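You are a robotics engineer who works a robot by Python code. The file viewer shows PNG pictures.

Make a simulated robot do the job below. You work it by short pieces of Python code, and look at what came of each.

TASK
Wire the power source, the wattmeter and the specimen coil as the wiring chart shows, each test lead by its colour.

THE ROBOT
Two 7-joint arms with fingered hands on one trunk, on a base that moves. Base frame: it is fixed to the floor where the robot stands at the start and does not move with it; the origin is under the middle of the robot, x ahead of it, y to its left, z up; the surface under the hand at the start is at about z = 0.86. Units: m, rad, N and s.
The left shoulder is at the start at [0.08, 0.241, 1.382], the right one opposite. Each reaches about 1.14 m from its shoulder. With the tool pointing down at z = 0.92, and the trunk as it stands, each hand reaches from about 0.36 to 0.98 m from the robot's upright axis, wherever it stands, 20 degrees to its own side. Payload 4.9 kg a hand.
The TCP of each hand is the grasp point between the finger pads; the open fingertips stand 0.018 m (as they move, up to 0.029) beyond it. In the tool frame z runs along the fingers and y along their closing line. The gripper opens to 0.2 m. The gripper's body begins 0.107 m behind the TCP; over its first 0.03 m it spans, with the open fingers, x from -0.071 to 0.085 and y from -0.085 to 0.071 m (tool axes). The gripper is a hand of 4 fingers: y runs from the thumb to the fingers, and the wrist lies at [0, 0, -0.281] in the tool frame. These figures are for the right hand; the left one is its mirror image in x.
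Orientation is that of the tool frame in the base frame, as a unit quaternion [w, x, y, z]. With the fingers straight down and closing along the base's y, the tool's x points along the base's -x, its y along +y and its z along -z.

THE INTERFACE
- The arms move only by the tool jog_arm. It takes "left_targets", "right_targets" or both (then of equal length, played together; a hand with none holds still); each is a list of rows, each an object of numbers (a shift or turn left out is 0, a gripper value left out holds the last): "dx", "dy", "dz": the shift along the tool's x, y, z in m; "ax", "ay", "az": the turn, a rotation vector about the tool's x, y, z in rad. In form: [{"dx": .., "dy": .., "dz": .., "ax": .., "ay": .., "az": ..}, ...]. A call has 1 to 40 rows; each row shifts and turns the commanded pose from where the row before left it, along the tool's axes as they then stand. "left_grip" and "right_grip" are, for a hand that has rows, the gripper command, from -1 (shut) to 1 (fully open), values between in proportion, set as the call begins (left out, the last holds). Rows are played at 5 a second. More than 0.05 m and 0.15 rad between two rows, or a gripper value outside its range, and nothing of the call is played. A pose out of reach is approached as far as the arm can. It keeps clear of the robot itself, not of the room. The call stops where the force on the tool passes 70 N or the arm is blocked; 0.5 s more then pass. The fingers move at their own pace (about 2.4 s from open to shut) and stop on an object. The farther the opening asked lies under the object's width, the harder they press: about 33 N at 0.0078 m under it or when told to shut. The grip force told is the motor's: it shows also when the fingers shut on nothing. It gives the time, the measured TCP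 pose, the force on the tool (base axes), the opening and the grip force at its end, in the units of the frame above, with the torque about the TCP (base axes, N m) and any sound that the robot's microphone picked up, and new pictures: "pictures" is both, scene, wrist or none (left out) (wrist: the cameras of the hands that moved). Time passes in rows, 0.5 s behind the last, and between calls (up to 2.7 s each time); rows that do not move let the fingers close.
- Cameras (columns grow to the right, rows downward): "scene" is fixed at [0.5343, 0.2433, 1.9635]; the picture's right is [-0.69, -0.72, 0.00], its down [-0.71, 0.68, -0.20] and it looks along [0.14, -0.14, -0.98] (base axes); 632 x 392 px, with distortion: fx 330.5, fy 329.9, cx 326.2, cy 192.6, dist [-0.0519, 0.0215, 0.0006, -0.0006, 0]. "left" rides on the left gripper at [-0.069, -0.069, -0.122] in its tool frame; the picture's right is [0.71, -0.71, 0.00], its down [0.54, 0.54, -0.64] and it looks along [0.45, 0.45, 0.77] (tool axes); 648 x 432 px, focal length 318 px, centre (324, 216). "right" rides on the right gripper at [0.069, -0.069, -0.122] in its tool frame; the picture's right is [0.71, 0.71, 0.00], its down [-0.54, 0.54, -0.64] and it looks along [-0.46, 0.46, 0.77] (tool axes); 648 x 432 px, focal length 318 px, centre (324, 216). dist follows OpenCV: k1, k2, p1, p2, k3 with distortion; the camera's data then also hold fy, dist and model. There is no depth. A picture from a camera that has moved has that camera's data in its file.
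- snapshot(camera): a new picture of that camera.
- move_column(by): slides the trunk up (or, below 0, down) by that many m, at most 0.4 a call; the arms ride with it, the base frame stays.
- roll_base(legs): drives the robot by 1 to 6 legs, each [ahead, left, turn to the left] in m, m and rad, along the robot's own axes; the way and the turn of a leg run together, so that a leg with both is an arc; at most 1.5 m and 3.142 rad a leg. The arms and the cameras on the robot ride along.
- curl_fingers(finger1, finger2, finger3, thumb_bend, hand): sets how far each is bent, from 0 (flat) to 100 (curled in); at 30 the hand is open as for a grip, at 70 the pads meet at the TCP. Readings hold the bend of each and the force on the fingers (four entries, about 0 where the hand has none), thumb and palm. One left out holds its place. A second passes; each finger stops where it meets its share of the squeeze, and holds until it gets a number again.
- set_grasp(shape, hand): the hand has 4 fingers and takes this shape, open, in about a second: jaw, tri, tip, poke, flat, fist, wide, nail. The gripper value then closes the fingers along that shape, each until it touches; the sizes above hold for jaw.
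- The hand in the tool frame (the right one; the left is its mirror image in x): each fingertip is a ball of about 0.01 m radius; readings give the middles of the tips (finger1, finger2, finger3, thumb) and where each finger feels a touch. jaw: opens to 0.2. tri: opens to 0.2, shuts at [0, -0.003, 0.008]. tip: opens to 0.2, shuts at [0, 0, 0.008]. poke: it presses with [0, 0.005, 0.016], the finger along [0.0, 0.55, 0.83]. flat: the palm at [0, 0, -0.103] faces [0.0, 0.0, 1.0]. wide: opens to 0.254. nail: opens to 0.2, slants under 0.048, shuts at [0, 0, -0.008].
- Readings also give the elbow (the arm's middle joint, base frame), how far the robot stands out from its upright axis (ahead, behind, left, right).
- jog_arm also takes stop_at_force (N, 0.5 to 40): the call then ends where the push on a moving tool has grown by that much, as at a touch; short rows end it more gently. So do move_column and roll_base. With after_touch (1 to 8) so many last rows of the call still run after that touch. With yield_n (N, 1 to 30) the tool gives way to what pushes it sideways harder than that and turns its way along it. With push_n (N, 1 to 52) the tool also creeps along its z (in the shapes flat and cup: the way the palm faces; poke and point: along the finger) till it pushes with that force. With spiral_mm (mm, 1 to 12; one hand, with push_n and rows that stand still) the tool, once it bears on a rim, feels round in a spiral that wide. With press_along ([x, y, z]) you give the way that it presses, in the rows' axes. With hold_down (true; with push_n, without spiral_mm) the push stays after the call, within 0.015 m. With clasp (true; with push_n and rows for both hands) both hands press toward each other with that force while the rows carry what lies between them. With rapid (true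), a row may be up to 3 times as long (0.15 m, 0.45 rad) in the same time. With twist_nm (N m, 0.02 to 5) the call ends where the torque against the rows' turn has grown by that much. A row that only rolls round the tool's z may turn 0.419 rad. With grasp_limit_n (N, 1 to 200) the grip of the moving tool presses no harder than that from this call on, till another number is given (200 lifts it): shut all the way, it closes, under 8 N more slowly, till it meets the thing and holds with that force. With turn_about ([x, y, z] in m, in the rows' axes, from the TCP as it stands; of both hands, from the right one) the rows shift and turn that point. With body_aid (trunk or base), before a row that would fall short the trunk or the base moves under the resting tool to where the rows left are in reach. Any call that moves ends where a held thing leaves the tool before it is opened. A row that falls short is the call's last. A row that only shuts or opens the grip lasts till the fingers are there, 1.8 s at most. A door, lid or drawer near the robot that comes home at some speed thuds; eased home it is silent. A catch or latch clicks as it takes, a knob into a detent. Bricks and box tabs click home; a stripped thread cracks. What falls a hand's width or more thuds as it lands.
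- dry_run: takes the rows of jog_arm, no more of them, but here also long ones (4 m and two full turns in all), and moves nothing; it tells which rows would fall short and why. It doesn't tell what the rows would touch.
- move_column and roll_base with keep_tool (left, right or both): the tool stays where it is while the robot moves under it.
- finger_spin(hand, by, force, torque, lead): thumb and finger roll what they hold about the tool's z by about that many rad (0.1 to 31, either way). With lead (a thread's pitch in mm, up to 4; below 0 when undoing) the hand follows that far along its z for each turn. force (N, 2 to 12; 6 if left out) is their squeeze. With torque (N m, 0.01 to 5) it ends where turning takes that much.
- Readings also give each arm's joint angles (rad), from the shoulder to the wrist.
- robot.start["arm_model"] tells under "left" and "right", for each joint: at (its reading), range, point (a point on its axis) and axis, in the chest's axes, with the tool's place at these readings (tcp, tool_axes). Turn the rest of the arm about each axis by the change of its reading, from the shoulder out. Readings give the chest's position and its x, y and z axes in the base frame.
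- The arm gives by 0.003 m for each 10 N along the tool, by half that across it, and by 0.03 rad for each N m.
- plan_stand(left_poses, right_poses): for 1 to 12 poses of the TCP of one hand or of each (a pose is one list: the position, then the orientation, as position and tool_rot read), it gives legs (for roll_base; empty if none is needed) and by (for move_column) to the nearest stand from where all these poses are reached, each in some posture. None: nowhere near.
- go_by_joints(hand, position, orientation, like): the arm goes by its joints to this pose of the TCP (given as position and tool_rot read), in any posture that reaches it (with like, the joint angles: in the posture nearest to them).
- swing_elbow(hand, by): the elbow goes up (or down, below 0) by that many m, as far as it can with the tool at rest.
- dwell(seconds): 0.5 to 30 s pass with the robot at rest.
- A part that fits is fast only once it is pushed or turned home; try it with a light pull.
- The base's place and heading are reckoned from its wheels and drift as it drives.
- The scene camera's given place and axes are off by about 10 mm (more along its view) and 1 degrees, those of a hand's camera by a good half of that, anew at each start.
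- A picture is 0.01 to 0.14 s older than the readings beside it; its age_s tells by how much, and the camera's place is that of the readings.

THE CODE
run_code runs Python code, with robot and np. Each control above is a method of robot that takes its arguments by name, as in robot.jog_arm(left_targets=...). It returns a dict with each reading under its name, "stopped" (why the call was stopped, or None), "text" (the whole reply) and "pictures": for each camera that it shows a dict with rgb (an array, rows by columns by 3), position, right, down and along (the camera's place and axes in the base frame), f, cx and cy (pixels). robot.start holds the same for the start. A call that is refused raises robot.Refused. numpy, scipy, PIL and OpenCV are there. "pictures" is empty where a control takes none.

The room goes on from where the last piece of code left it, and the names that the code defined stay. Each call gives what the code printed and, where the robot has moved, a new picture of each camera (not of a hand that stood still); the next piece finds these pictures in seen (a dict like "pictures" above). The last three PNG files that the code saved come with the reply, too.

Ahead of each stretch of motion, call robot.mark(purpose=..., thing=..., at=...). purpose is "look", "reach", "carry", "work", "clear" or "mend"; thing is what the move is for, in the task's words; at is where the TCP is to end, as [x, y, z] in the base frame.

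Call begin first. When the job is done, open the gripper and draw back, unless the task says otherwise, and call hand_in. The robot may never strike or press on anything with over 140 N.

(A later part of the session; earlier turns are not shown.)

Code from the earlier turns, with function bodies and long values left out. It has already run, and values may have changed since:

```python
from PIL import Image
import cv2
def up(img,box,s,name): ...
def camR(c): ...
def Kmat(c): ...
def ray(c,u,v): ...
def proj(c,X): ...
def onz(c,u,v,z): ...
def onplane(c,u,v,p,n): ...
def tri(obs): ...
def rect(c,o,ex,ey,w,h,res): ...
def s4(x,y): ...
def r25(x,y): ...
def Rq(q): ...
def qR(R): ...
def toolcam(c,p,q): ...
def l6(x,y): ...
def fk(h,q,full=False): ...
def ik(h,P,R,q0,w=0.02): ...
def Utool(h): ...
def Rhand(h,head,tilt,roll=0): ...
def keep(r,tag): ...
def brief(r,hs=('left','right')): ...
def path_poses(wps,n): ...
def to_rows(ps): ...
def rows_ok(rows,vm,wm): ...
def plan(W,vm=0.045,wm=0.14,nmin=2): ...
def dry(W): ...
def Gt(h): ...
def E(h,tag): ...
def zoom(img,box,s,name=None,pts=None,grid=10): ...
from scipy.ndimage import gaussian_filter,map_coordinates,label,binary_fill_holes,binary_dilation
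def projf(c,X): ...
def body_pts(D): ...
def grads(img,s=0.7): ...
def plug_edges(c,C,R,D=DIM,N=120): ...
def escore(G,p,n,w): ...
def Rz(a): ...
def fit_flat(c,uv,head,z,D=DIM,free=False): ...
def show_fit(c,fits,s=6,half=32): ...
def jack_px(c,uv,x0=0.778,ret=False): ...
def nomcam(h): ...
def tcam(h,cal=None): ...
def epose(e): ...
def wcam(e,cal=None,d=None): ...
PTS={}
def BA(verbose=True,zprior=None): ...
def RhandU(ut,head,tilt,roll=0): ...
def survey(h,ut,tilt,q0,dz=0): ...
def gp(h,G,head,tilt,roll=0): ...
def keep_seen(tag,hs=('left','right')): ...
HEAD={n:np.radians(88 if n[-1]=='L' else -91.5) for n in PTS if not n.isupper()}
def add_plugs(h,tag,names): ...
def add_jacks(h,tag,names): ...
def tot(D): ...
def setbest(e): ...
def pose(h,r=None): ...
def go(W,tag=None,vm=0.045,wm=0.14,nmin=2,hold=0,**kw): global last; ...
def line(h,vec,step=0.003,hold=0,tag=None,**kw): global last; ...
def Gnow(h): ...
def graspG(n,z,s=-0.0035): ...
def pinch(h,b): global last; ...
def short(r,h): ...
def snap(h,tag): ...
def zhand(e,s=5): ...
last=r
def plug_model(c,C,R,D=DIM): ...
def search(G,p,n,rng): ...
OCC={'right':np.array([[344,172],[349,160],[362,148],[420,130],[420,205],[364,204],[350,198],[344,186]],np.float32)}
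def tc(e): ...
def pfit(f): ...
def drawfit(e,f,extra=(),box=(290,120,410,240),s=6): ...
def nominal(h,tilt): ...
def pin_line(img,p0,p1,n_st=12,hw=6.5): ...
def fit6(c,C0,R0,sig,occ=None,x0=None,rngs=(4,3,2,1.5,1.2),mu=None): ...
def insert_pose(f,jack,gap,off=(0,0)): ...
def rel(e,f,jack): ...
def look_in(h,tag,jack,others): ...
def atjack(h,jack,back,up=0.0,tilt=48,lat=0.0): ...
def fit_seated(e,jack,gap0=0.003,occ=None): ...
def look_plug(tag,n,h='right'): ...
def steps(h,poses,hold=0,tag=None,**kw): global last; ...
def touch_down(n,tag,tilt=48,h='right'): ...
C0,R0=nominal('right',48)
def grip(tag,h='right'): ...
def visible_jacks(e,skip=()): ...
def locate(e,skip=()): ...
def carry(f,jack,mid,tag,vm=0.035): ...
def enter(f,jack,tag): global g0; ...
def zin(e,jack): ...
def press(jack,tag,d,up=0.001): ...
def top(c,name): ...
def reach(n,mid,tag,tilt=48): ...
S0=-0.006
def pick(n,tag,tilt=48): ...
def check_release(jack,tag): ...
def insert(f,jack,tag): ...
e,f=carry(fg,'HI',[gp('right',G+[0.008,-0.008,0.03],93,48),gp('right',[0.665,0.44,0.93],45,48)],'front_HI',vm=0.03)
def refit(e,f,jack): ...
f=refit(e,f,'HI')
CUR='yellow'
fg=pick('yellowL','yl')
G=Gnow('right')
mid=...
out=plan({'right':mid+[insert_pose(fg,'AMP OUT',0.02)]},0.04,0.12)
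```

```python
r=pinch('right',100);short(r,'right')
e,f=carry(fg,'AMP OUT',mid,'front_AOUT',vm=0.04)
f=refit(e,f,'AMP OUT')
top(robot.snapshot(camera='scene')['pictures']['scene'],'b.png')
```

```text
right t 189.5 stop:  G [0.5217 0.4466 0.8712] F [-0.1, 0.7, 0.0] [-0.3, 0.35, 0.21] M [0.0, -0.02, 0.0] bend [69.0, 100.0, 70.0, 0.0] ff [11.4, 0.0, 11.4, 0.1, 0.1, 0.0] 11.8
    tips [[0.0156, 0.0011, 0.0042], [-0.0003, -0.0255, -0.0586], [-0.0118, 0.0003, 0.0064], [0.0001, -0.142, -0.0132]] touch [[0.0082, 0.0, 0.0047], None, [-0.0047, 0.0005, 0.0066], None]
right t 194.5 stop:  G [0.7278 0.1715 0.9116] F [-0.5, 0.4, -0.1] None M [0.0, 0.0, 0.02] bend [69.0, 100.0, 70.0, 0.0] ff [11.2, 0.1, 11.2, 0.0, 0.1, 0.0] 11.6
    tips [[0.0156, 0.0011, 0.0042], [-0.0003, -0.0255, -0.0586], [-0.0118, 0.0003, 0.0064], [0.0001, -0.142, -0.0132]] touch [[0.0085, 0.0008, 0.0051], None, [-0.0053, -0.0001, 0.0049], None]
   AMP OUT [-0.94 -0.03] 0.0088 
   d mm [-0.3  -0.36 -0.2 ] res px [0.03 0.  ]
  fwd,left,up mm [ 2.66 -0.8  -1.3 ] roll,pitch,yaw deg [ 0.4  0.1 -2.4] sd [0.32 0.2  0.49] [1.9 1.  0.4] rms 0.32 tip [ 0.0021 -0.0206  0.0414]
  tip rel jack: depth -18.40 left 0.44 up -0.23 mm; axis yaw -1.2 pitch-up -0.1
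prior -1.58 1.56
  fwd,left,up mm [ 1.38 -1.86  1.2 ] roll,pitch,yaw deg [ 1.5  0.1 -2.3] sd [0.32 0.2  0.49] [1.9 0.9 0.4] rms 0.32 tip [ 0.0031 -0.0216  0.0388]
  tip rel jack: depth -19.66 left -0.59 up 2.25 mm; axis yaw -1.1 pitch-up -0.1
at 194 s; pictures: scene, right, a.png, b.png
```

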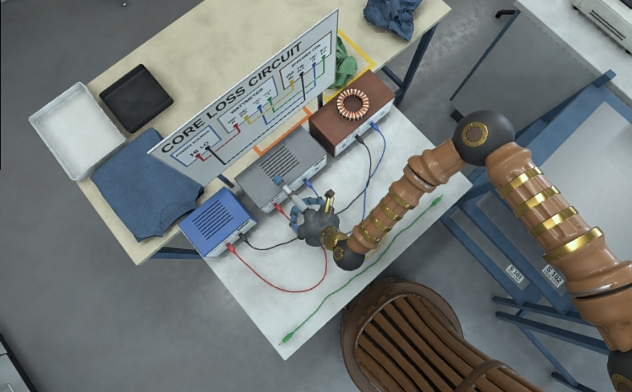

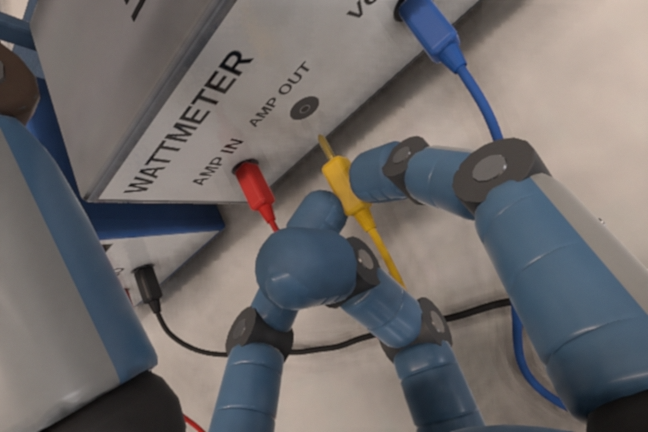

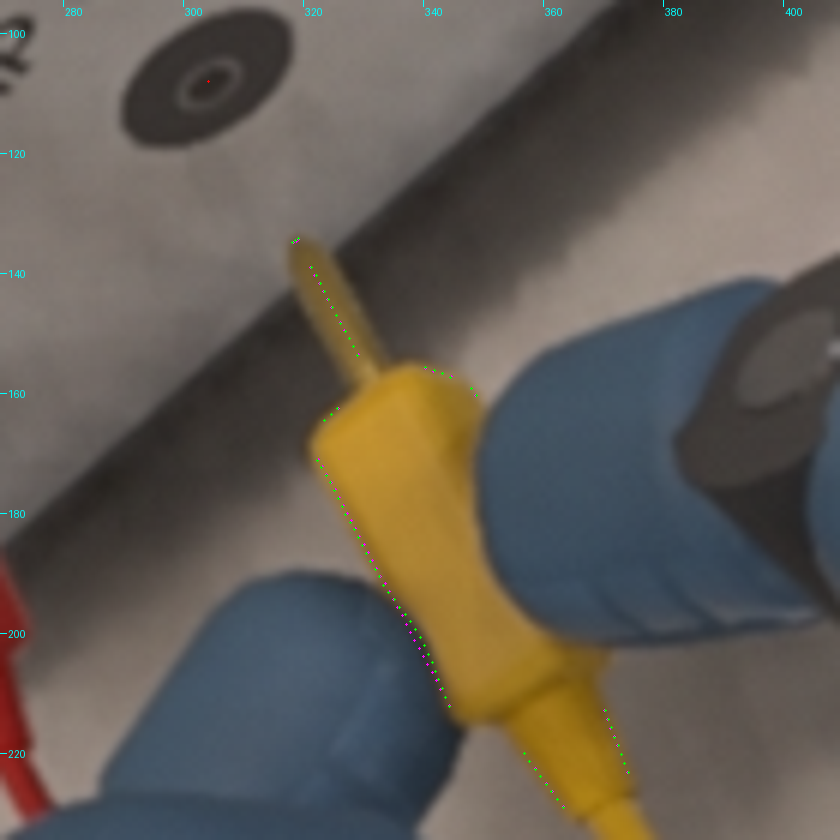

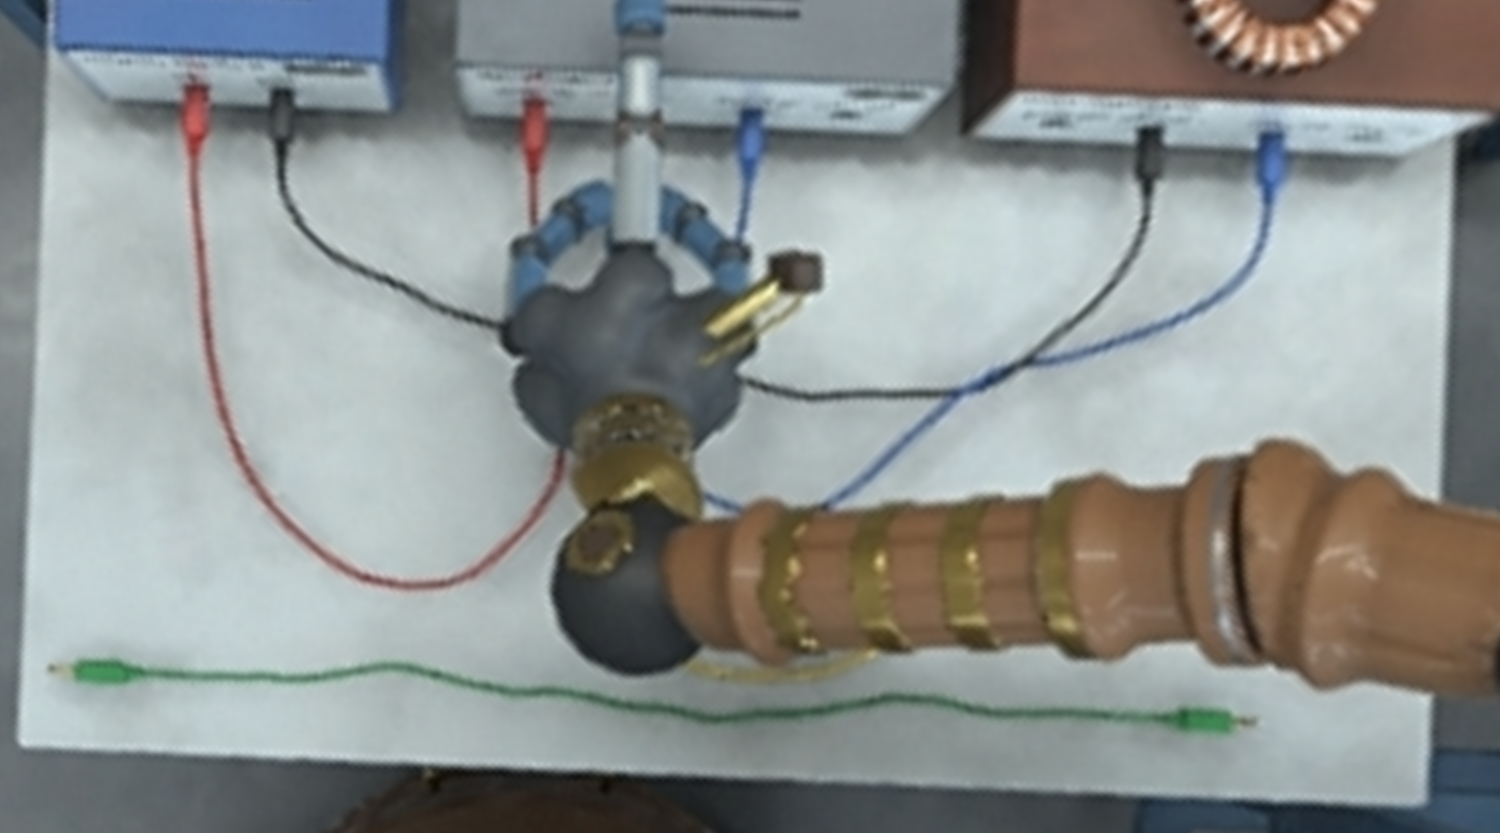

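```python
insert(f,'AMP OUT','AOUT')
```

```text
right t 197.0 stop:  G [0.7538 0.1686 0.9099] F [-3.5, 1.3, 0.2] None M [0.0, 0.01, 0.01] bend [69.0, 100.0, 70.0, 0.0] ff [11.2, 0.1, 12.0, 0.1, 0.1, 0.0] 11.5
    tips [[0.0156, 0.0011, 0.0042], [-0.0003, -0.0255, -0.0586], [-0.0127, 0.0014, 0.0063], [0.0001, -0.142, -0.0132]] touch [[0.0078, 0.0009, 0.0057], None, [-0.0044, 0.0008, 0.0063], None]
  tip rel jack: depth 6.78 left -1.40 up 0.63 mm; axis yaw 0.0 pitch-up -0.3
right t 198.5 stop:  G [0.7692 0.1691 0.9103] F [-12.3, 1.6, 2.4] None M [0.02, 0.06, -0.02] bend [70.0, 100.0, 70.0, 0.0] ff [14.6, 0.0, 15.0, 0.1, 0.1, 0.0] 14.7
    tips [[0.0147, 0.0039, 0.0038], [-0.0003, -0.0255, -0.0586], [-0.0117, 0.0036, 0.0047], [0.0001, -0.142, -0.0132]] touch [[0.0076, 0.0038, 0.0047], None, [-0.0051, 0.0037, 0.0047], None]
   > heard: snap
  fwd,left,up mm [ 1.43 -0.07 -0.1 ] roll,pitch,yaw deg [10.2  0.1  0.8] sd [0.31 0.19 0.41] [2.2 2.5 0.8] rms 0.48 tip [0.8034 0.1668 0.9045]
right t 199.7 stop:  G [0.7649 0.1701 0.9082] F [2.5, 2.9, -0.7] [1.44, 2.5, -0.48] M [0.01, 0.01, 0.03] bend [70.0, 100.0, 70.0, 0.0] ff [9.3, 0.0, 11.9, 0.0, 0.0, 0.0] 11.0
    tips [[0.0149, -0.0001, 0.0049], [-0.0003, -0.0255, -0.0586], [-0.0125, 0.0001, 0.0059], [0.0001, -0.142, -0.0132]] touch [[0.0086, 0.0001, 0.0055], None, [-0.0045, -0.0003, 0.0058], None]
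right t 201.0 stop:  G [0.7631 0.1686 0.9084] F [-0.3, 0.8, -0.2] [0.42, 0.64, -0.14] M [0.02, 0.02, 0.0] bend [68.0, 100.0, 67.0, 0.0] ff [0.1, 0.1, 0.1, 0.1, 0.0, 0.0] 0.1
    tips [[0.017, 0.0005, 0.0075], [-0.0003, -0.0255, -0.0586], [-0.0169, 0.0006, 0.0078], [0.0001, -0.142, -0.0132]] touch None
  fwd,left,up mm [1.55 0.03 0.14] roll,pitch,yaw deg [-0.4  0.   0.4] sd [0.28 0.18 0.39] [2.2 1.9 0.9] rms 0.38 tip [0.8035 0.1667 0.9047]
at 201 s; pictures: scene, right, c.png, a.png, b.png
```

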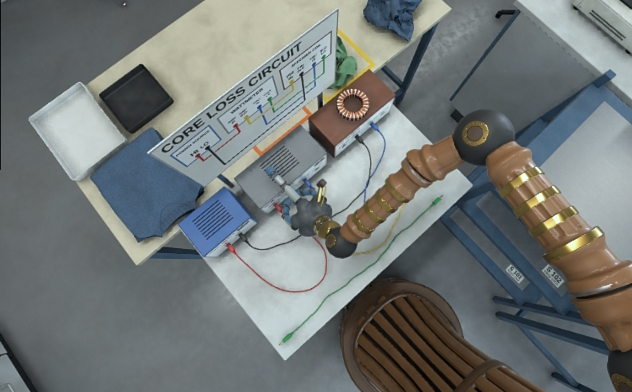

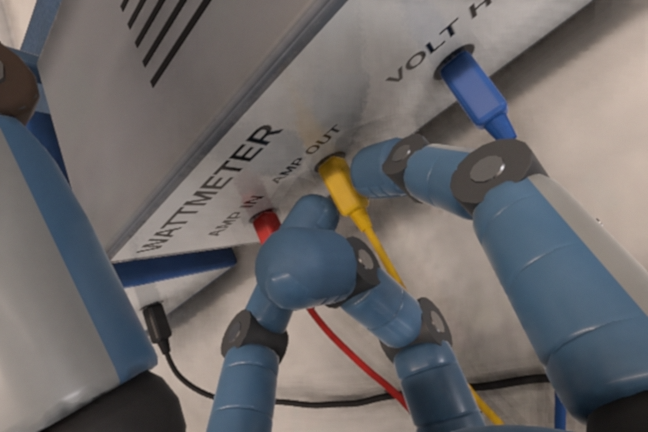

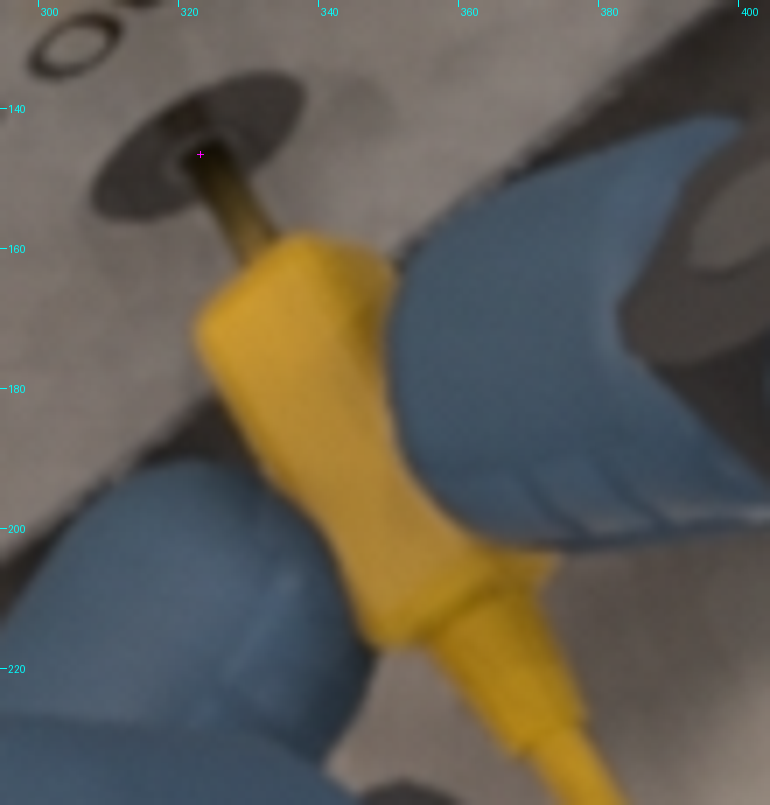

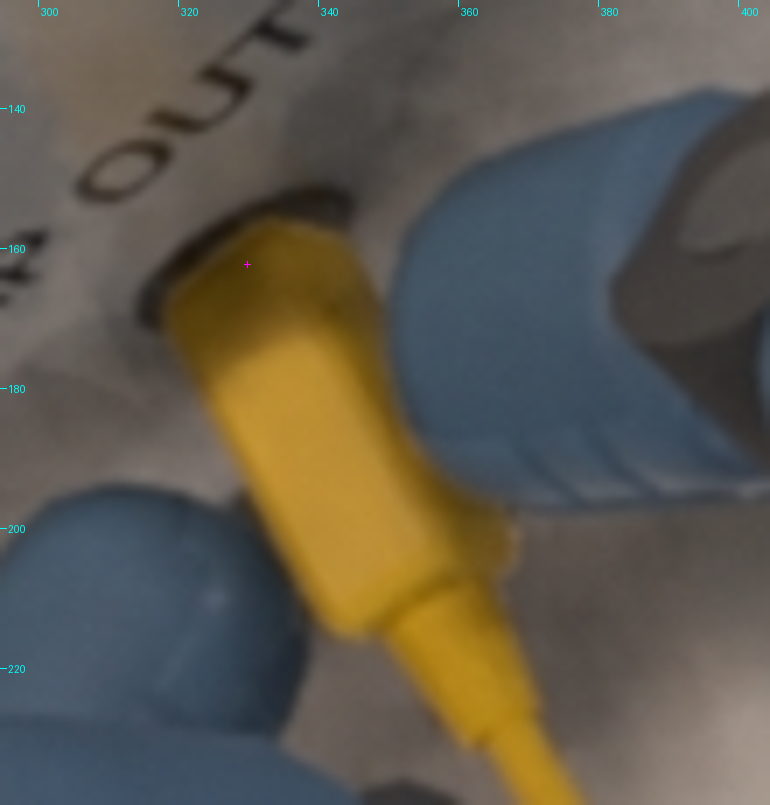

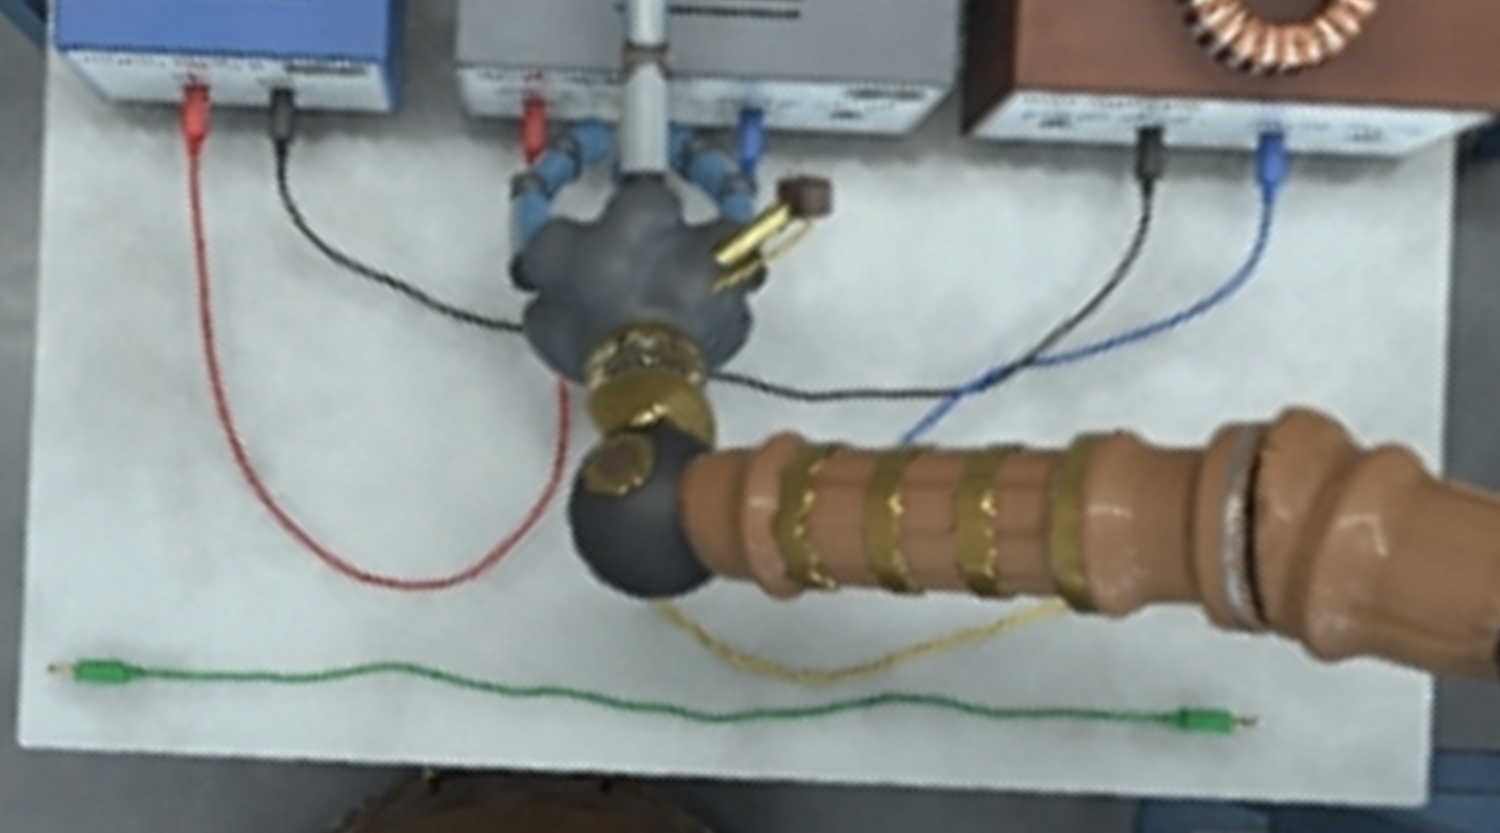

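```python
robot.mark(purpose="reach",thing="yellow test lead, right plug",at=[0.528,-0.185,0.878])
G=Gnow('right')
W={'right':[gp('right',G+[-0.006,0,0.026],-2.3,48),gp('right',[0.67,0.05,0.975],-25,48),gp('right',[0.545,-0.155,0.95],-70,48)]}
print(robot.dry_run(right_targets=plan(W)['right'])['text'].split('\n')[0])
r=go(W,tag='hover_yr');short(r,'right')
e=E('right','hover_yr');c=wcam(e)
def colour_blob(c,rule):
    f=c['rgb'].astype(float);m=rule(f[...,0],f[...,1],f[...,2]);d=cv2.distanceTransform(m.astype(np.uint8),cv2.DIST_L2,5);v,u=np.unravel_index(gaussian_filter(d,3).argmax(),d.shape);return u,v
uv=colour_blob(c,lambda R,G,B:(R>100)&(B<0.45*R)&(G>0.6*R));print(uv,onz(c,*uv,0.866))
```

```text
every row is in reach
right t 205.1 stop:  G [ 0.545  -0.1546  0.9504] F [0.0, -0.5, -0.2] None M [0.0, -0.03, 0.0] bend [67.0, 100.0, 67.0, 0.0] ff [0.0, 0.0, 0.0, 0.1, 0.0, 0.0] 0.1
    tips [[0.0181, -0.0005, 0.0076], [-0.0003, -0.0255, -0.0586], [-0.0169, 0.0006, 0.0078], [0.0001, -0.142, -0.0132]] touch None
(np.int64(451), np.int64(92)) [ 0.4959 -0.214   0.866 ]
at 205 s; pictures: scene, right
```

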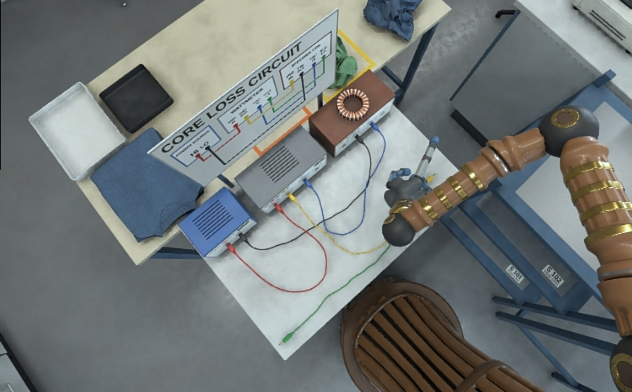

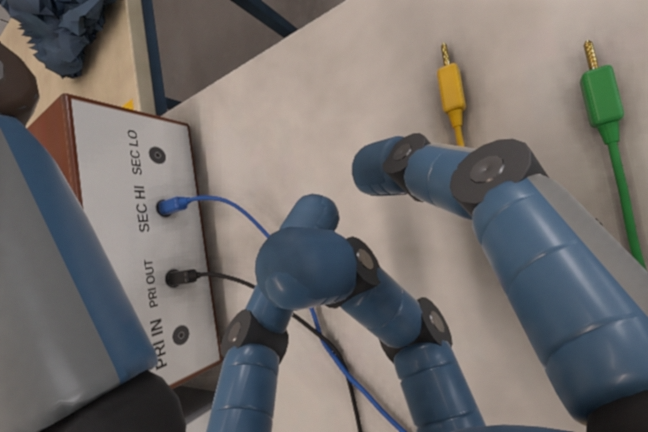

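```python
locate(e);c=wcam(e);ims=[]
for n,uv in(('yellowR',(452,88)),('greenR',(602,96))):
    C,hd,sc=max((fit_flat(c,uv,np.radians(h0),0.866) for h0 in(-85,-92,-100)),key=lambda t:t[2]);print(n,C,np.degrees(hd),sc);PTS[n]=C;HEAD[n]=hd;ims+=show_fit(c,[(C,Rz(hd))],s=4,half=55)
Image.fromarray(np.hstack(ims)).save('b.png')
def descend_to(n,tag,tilt=48):
    robot.mark(purpose="reach",thing=CUR+" test lead, "+("left" if n[-1]=='L' else "right")+" plug",at=list(map(float,gp('right',graspG(n,0.872,S0),np.degrees(HEAD[n]),tilt)[0])))
    W={'right':[gp('right',graspG(n,0.888,S0),np.degrees(HEAD[n]),tilt)]}
    d=robot.dry_run(right_targets=plan(W)['right'])['text'].split('\n')[0];print(d);assert 'every row is in reach' in d
    r=go(W,tag=tag,vm=0.03,wm=0.12,hold=1);short(r,'right');print(r['right_joint angles'],r['right_elbow'])
    Image.fromarray(look_plug(tag,n)).save('a.png')
descend_to('yellowR','astride_yr')
```

```text
yellowR [ 0.4955 -0.2154  0.866 ] -93.1302317895209 23.15804649190342
greenR [ 0.4271 -0.1793  0.866 ] -91.63023121803522 21.05821261445506
every row is in reach
right t 206.5 stop:  G [ 0.4958 -0.2105  0.8879] F [0.7, 0.5, 0.0] None M [0.02, 0.0, -0.02] bend [67.0, 100.0, 67.0, 0.0] ff [0.0, 0.0, 0.0, 0.0, 0.1, 0.0] 0.0
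    tips [[0.0181, -0.0005, 0.0076], [-0.0003, -0.0255, -0.0586], [-0.0169, 0.0006, 0.0078], [0.0001, -0.142, -0.0132]] touch None
[0.941, 1.227, -2.234, 1.908, 0.733, -1.929, -0.279] [0.3471, -0.3239, 1.2837]
  fwd,left,up mm [-0.01 -0.09  0.01] roll,pitch,yaw deg [-0.   0.  -0.1] sd [0.22 0.06 0.1 ] [0.3 0.3 0.2] rms 0.21 tip [ 0.4934 -0.2487  0.866 ]
yellowR moved [ 0.0006 -0.0009  0.    ] -1.6 now [ 0.4961 -0.2164  0.866 ] -94.7 score 18.7
at 207 s; pictures: scene, right, b.png, a.png
```

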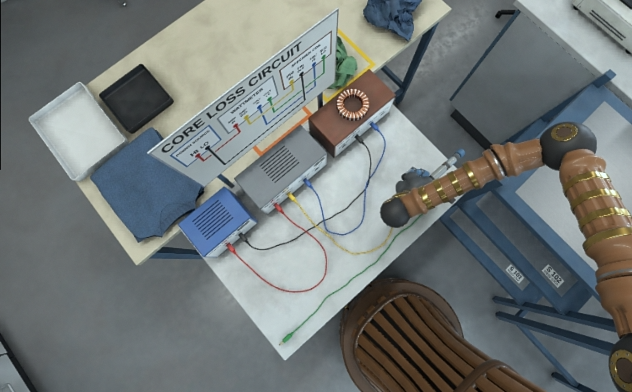

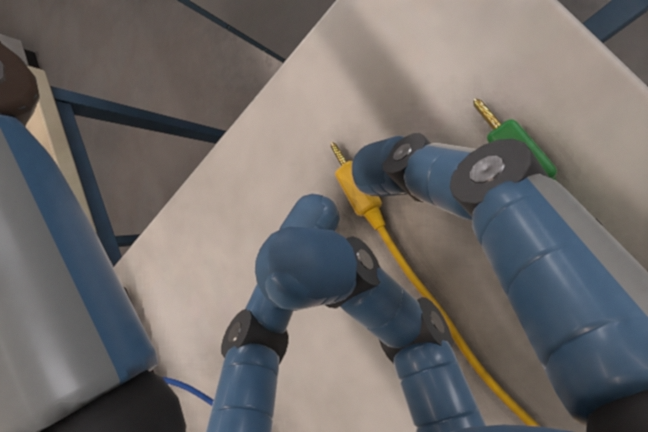

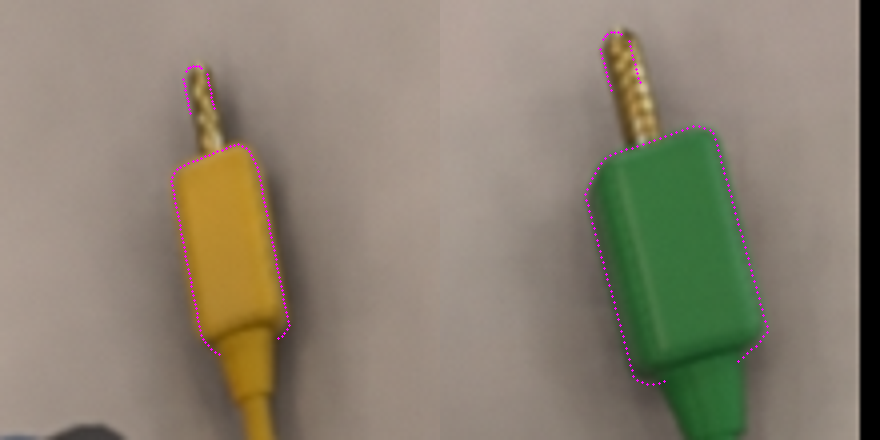

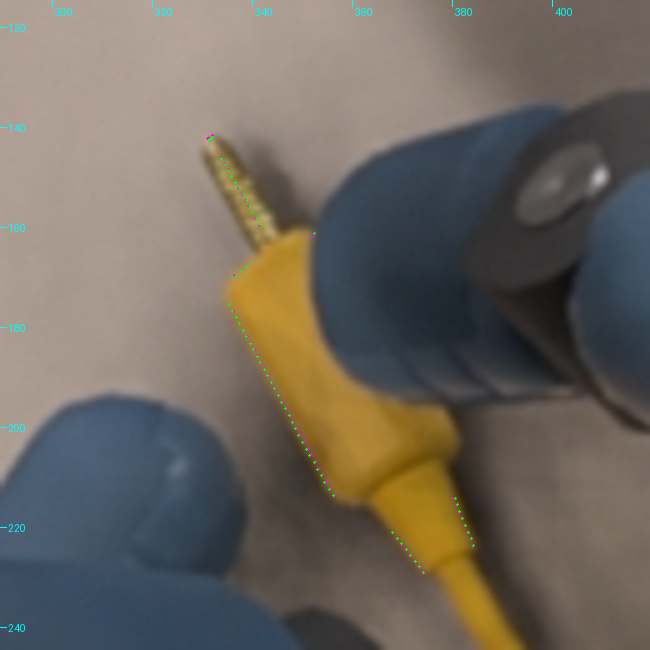

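```python
fg=pick('yellowR','yr')
```

```text
right t 209.1 stop: stopped in row 10 (right hand): the force on the tool change G [ 0.4968 -0.2098  0.8733] F [-0.7, -1.0, 6.3] None M [-0.09, -0.02, 0.03] bend [67.0, 100.0, 67.0, 0.0] ff [2.9, 0.0, 3.2, 0.0, 0.0, 0.0] 3.2
    tips [[0.0166, 0.0013, 0.0088], [-0.0003, -0.0255, -0.0586], [-0.0157, 0.001, 0.0086], [0.0001, -0.142, -0.0132]] touch [[0.0149, 0.0073, 0.0202], None, [-0.015, 0.0055, 0.0199], None]
  fwd,left,up mm [ 2.39 -0.57  0.01] roll,pitch,yaw deg [-0.   0.   2.2] sd [0.18 0.06 0.1 ] [0.3 0.3 0.2] rms 0.17 tip [-0.0007 -0.0214  0.0403]
right t 210.0 stop:  G [ 0.4968 -0.2098  0.8733] F [-0.6, 0.4, 1.0] [-0.05, -0.45, 1.83] M [-0.02, -0.02, 0.01] bend [70.0, 100.0, 69.0, 0.0] ff [9.2, 0.0, 9.5, 0.0, 0.0, 0.0] 9.6
    tips [[0.0138, 0.0011, 0.005], [-0.0003, -0.0255, -0.0586], [-0.0145, -0.0003, 0.0057], [0.0001, -0.142, -0.0132]] touch [[0.0056, 0.0012, 0.0046], None, [-0.0073, 0.0012, 0.006], None]
  fwd,left,up mm [1.47 0.07 0.65] roll,pitch,yaw deg [-0.6  0.7 -1. ] sd [0.3  0.2  0.48] [1.9 1.  0.4] rms 0.28 tip [ 0.0005 -0.021   0.0394]
at 210 s; pictures: scene, right, a.png
```

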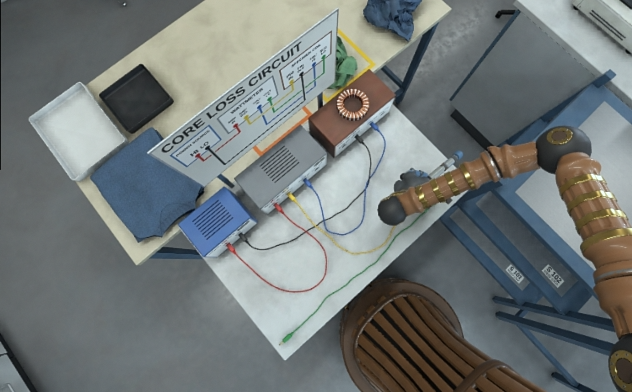

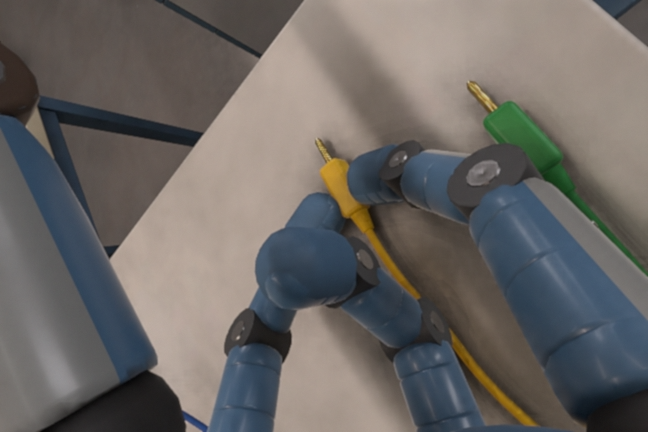

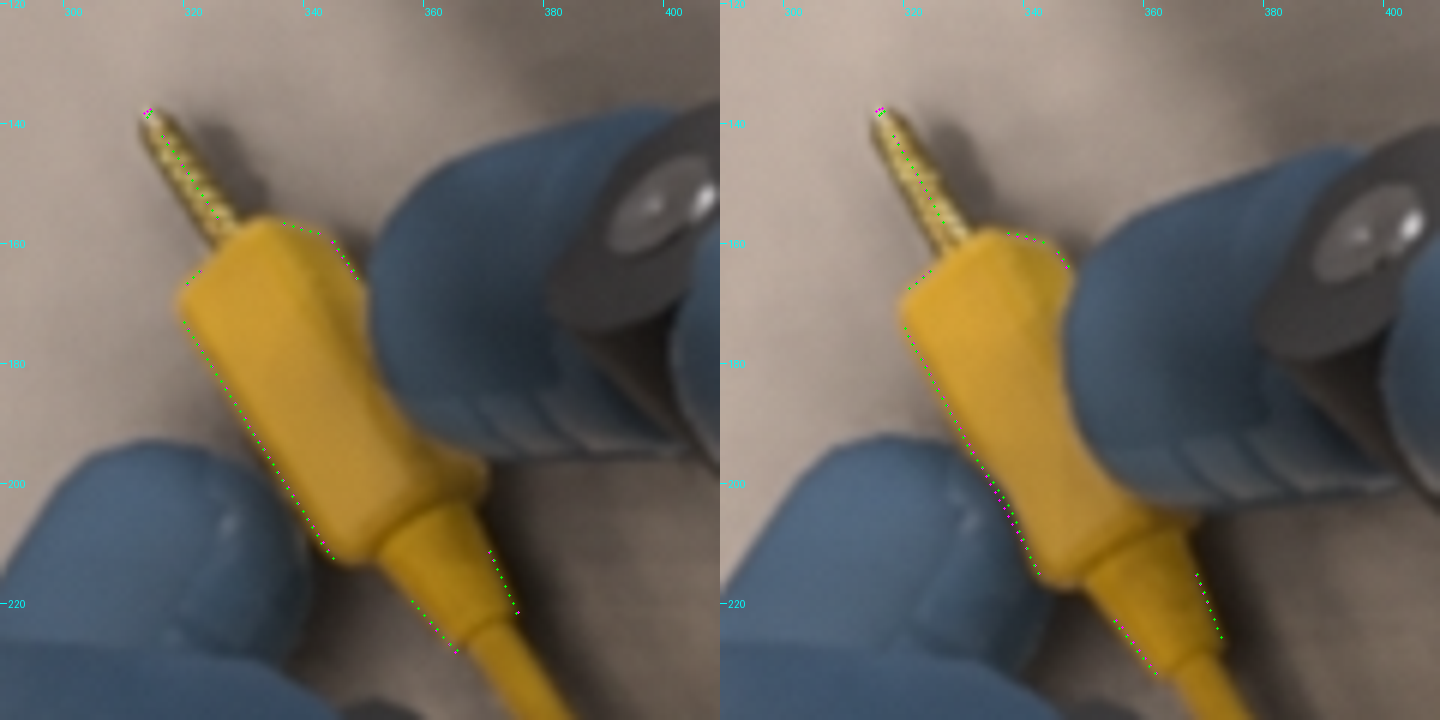

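```python
r=pinch('right',100);short(r,'right')
G=Gnow('right')
mid=[gp('right',G+[0.006,0.006,0.035],-88,48),gp('right',[0.60,-0.13,0.96],-42,48),gp('right',[0.685,-0.08,0.935],-8,48)]
out=plan({'right':mid+[insert_pose(fg,'PRI IN',0.02)]},0.035,0.12);d=robot.dry_run(right_targets=out['right'])['text'];print(d);assert 'every row' in d
e,f=carry(fg,'PRI IN',mid,'front_PIN',vm=0.035)
f=refit(e,f,'PRI IN')
```

```text
right t 210.9 stop:  G [ 0.497  -0.2091  0.8711] F [-0.3, -0.3, -0.3] [-0.12, -0.07, -0.12] M [-0.02, -0.01, 0.0] bend [70.0, 100.0, 70.0, 0.0] ff [11.6, 0.1, 11.6, 0.0, 0.0, 0.0] 11.4
    tips [[0.0138, 0.0011, 0.005], [-0.0003, -0.0255, -0.0586], [-0.013, 0.0, 0.0059], [0.0001, -0.142, -0.0132]] touch [[0.0062, 0.0013, 0.0053], None, [-0.0053, 0.0001, 0.0061], None]
every row is in reach
right fingertips at the last pose, as now bent (base frame): [[0.713, -0.09, 0.911], [0.684, -0.076, 0.973], [0.715, -0.064, 0.911], [0.794, -0.079, 1.031]]
right t 214.9 stop:  G [ 0.7176 -0.0777  0.9091] F [0.3, 0.4, 0.4] None M [-0.06, -0.01, 0.02] bend [70.0, 100.0, 70.0, 0.0] ff [11.4, 0.0, 11.5, 0.0, 0.0, 0.0] 11.2
    tips [[0.0138, 0.0011, 0.005], [-0.0003, -0.0255, -0.0586], [-0.013, 0.0, 0.0059], [0.0001, -0.142, -0.0132]] touch [[0.0062, 0.001, 0.0051], None, [-0.0073, 0.0003, 0.0057], None]
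   VOLT LO [ 0.68 -1.38] 0.0086 
   PRI IN [ 0.71 -1.35] 0.0088 
   d mm [-0.56  0.59  0.36] res px [-0.04  0.1   0.   -0.03]
  fwd,left,up mm [1.9  0.17 0.74] roll,pitch,yaw deg [ 0.4  0.  -1.4] sd [0.31 0.2  0.48] [1.9 0.9 0.4] rms 0.3 tip [ 0.0006 -0.0216  0.0395]
  tip rel jack: depth -19.31 left -1.77 up 0.48 mm; axis yaw -0.5 pitch-up 0.8
prior 0.18 1.49
  fwd,left,up mm [ 1.64 -0.05  1.26] roll,pitch,yaw deg [ 0.7  0.1 -1.4] sd [0.31 0.21 0.49] [1.8 0.9 0.4] rms 0.29 tip [ 0.0008 -0.0218  0.0389]
  tip rel jack: depth -19.57 left -1.99 up 0.99 mm; axis yaw -0.5 pitch-up 0.7
at 215 s; pictures: scene, right, a.png
```

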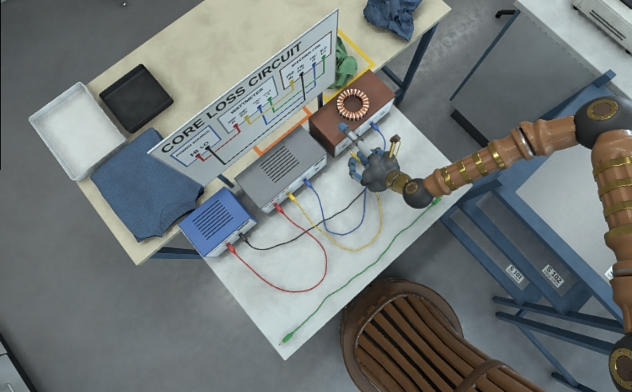

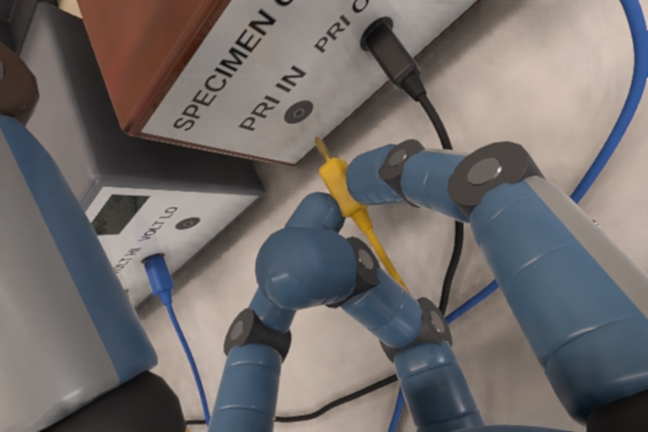

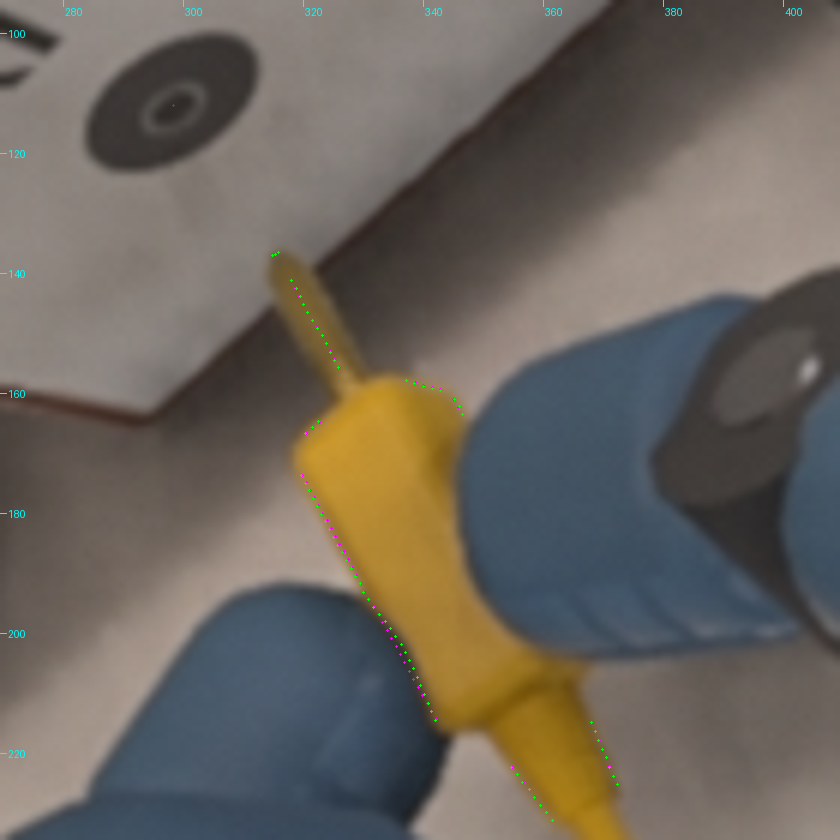

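```python
insert(f,'PRI IN','PIN')
```

```text
right t 217.4 stop:  G [ 0.7442 -0.0755  0.9093] F [-3.9, -0.8, -0.1] None M [-0.04, 0.0, -0.01] bend [70.0, 100.0, 70.0, 0.0] ff [11.8, 0.1, 11.7, 0.1, 0.1, 0.0] 11.9
    tips [[0.0132, 0.0026, 0.0048], [-0.0003, -0.0255, -0.0586], [-0.012, 0.0016, 0.0057], [0.0001, -0.142, -0.0132]] touch [[0.0061, 0.001, 0.0048], None, [-0.0073, 0.001, 0.0058], None]
   VOLT LO [-0.15 -0.54] 0.0085 
   d mm [-0.33  0.11 -0.03] res px [0.01 0.02]
  tip rel jack: depth 7.16 left 1.14 up 0.25 mm; axis yaw -0.1 pitch-up -0.1
right t 218.8 stop:  G [ 0.7596 -0.0764  0.9109] F [-15.0, -0.3, 2.1] None M [0.01, 0.08, -0.02] bend [70.0, 100.0, 70.0, 0.0] ff [16.1, 0.1, 14.6, 0.0, 0.1, 0.0] 15.5
    tips [[0.0128, 0.005, 0.0045], [-0.0003, -0.0255, -0.0586], [-0.0128, 0.0039, 0.0043], [0.0001, -0.142, -0.0132]] touch [[0.0062, 0.005, 0.004], None, [-0.0071, 0.0039, 0.0056], None]
   > heard: snap
   VOLT LO [-0.22 -0.91] 0.0085 
   d mm [-0.55  0.17 -0.01] res px [0.01 0.04]
  fwd,left,up mm [0.99 0.64 0.72] roll,pitch,yaw deg [ 6.7 -0.2 -0.1] sd [0.32 0.18 0.41] [2.1 2.4 0.9] rms 0.73 tip [ 0.7929 -0.0778  0.9053]
right t 220.0 stop:  G [ 0.753  -0.0755  0.9073] F [3.7, 0.0, -1.0] [4.06, -0.29, -1.13] M [0.0, 0.01, 0.04] bend [70.0, 100.0, 70.0, 0.0] ff [9.4, 0.0, 9.6, 0.0, 0.0, 0.0] 9.6
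    tips [[0.0131, -0.0009, 0.0046], [-0.0003, -0.0255, -0.0586], [-0.0139, -0.0009, 0.0065], [0.0001, -0.142, -0.0132]] touch [[0.0058, -0.0015, 0.0051], None, [-0.0068, -0.001, 0.0059], None]
right t 221.2 stop:  G [ 0.7496 -0.0767  0.9081] F [-0.2, 0.4, -0.2] [1.27, 0.03, -0.29] M [-0.01, -0.01, -0.03] bend [67.0, 100.0, 67.0, 0.0] ff [0.1, 0.0, 0.0, 0.0, 0.0, 0.0] 0.1
    tips [[0.0168, 0.0, 0.0083], [-0.0003, -0.0255, -0.0586], [-0.0181, 0.0003, 0.0082], [0.0001, -0.142, -0.0132]] touch None
   VOLT LO [ 0.88 -0.52] 0.0086 
   d mm [-0.03  0.5   0.34] res px [-0.04  0.02]
  fwd,left,up mm [-0.02  0.29  0.39] roll,pitch,yaw deg [-4.4  2.   0.5] sd [0.25 0.17 0.38] [2.4 1.4 0.7] rms 0.68 tip [ 0.7918 -0.0778  0.9038]
at 221 s; pictures: scene, right, c.png, a.png, b.png
```

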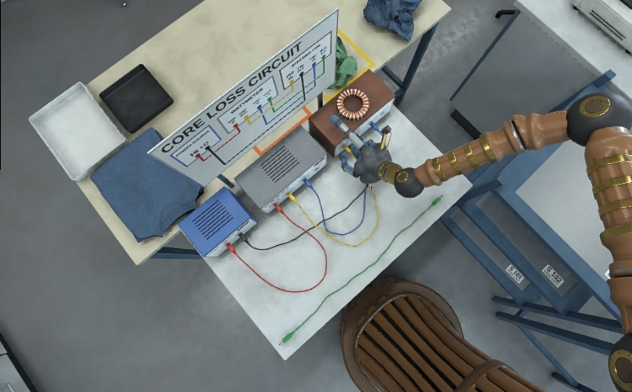

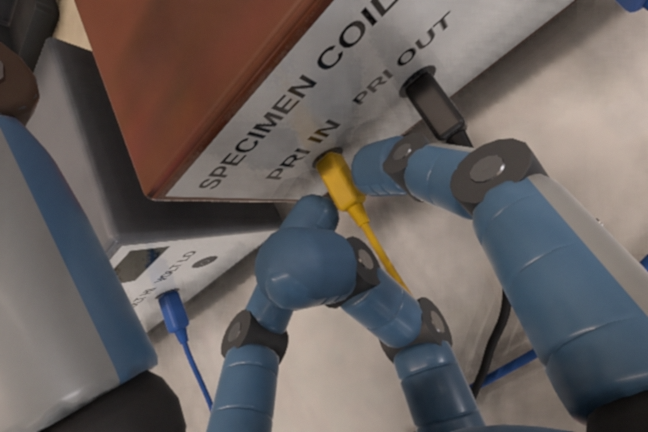

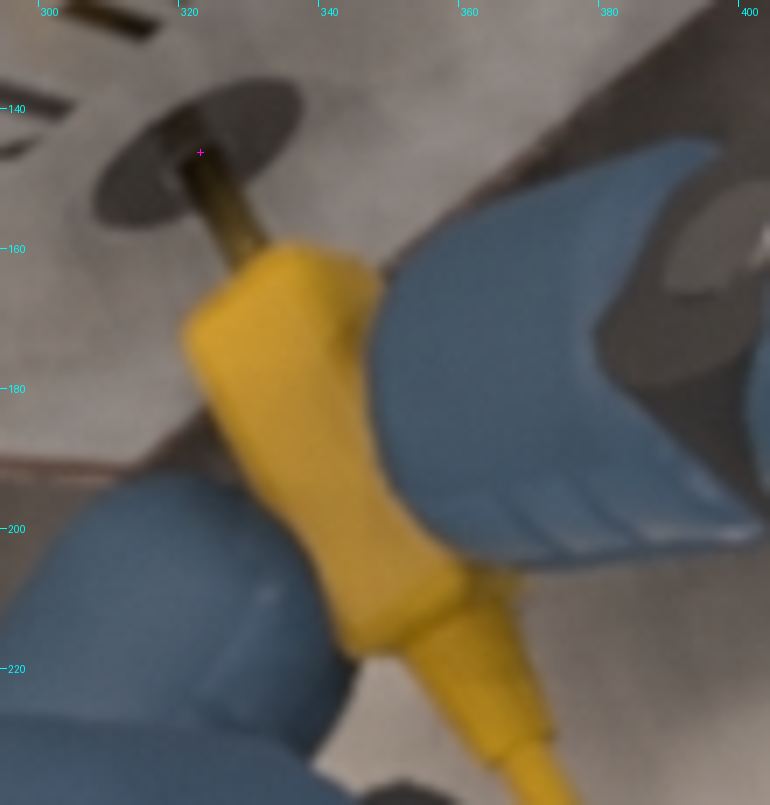

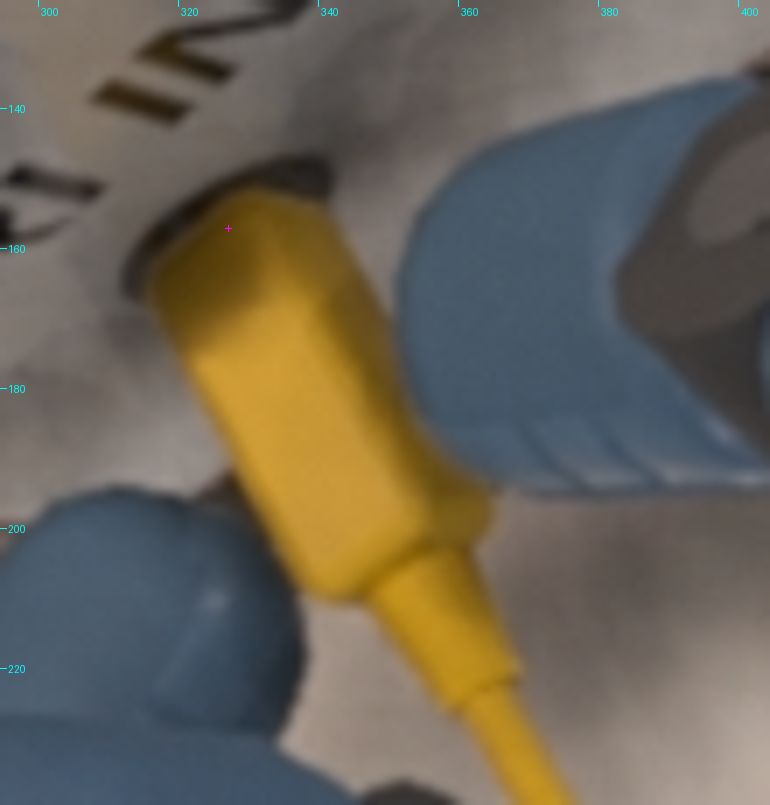

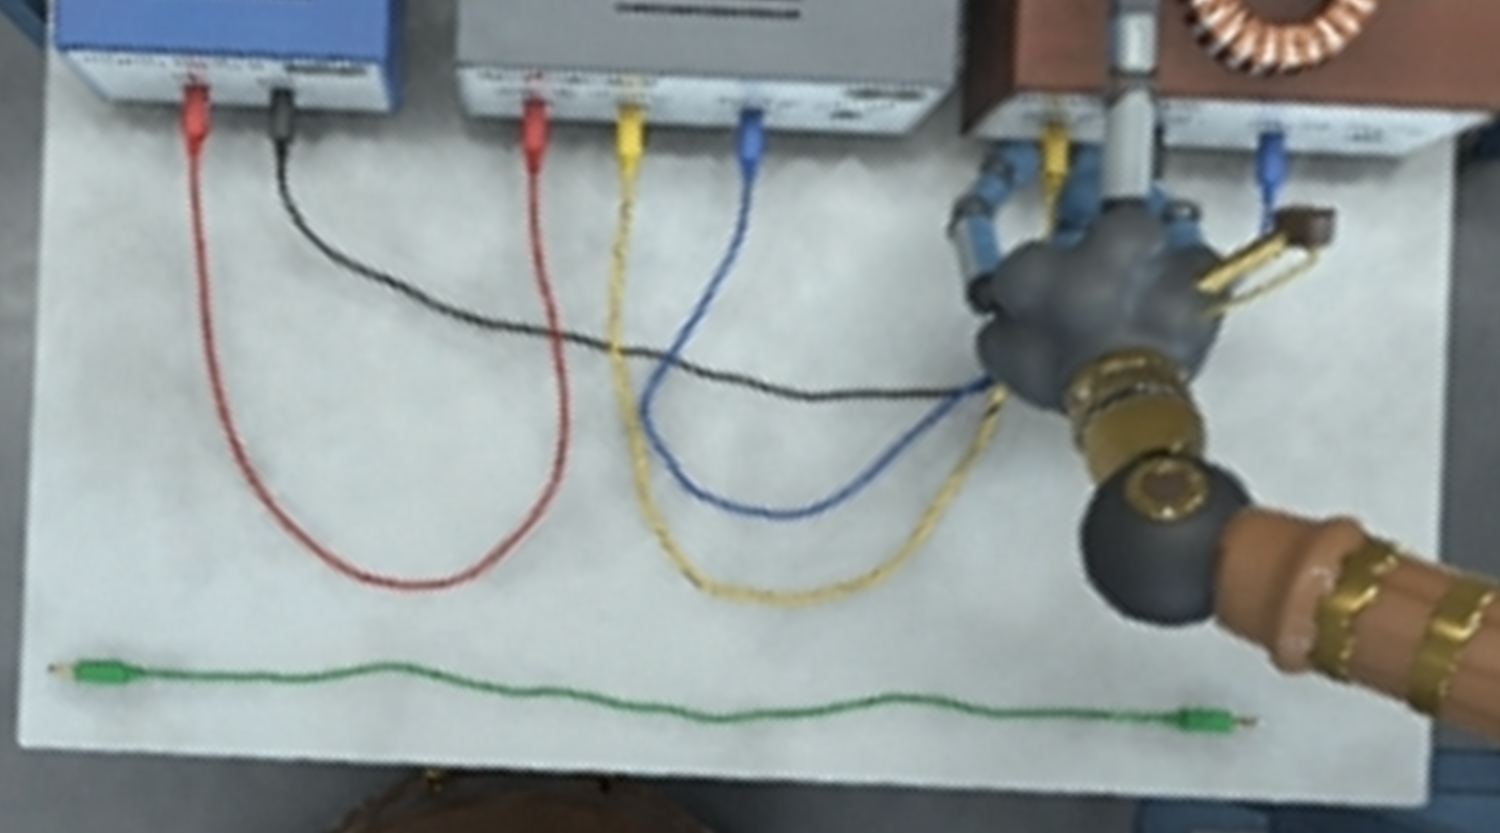

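```python
CUR='green'
HEAD['greenL']=np.radians(87.6)
reach('greenL',[gp('right',[0.63,0.14,0.985],38,48),gp('right',[0.468,0.44,0.935],84,48)],'astride_gl')
```

```text
every row is in reach
right t 226.2 stop:  G [0.4552 0.4734 0.8854] F [0.1, 0.1, -0.9] None M [0.02, -0.01, 0.0] bend [67.0, 100.0, 67.0, 0.0] ff [0.1, 0.1, 0.0, 0.0, 0.0, 0.0] 0.3
    tips [[0.0168, 0.0, 0.0083], [-0.0003, -0.0255, -0.0586], [-0.017, -0.0001, 0.0079], [0.0001, -0.142, -0.0132]] touch None
[0.148, 1.408, -2.356, 1.845, -0.143, -0.309, -1.623] [0.5118, -0.0453, 1.3547]
  fwd,left,up mm [-0.02  0.04 -0.  ] roll,pitch,yaw deg [ 0.  -0.  -0.1] sd [0.19 0.06 0.1 ] [0.3 0.3 0.2] rms 0.08 tip [0.4567 0.5123 0.866 ]
greenL moved [ 0.0005 -0.0001  0.0001] 0.1 now [0.4554 0.4799 0.866 ] 87.7 score 25.9
at 226 s; pictures: scene, right, a.png
```

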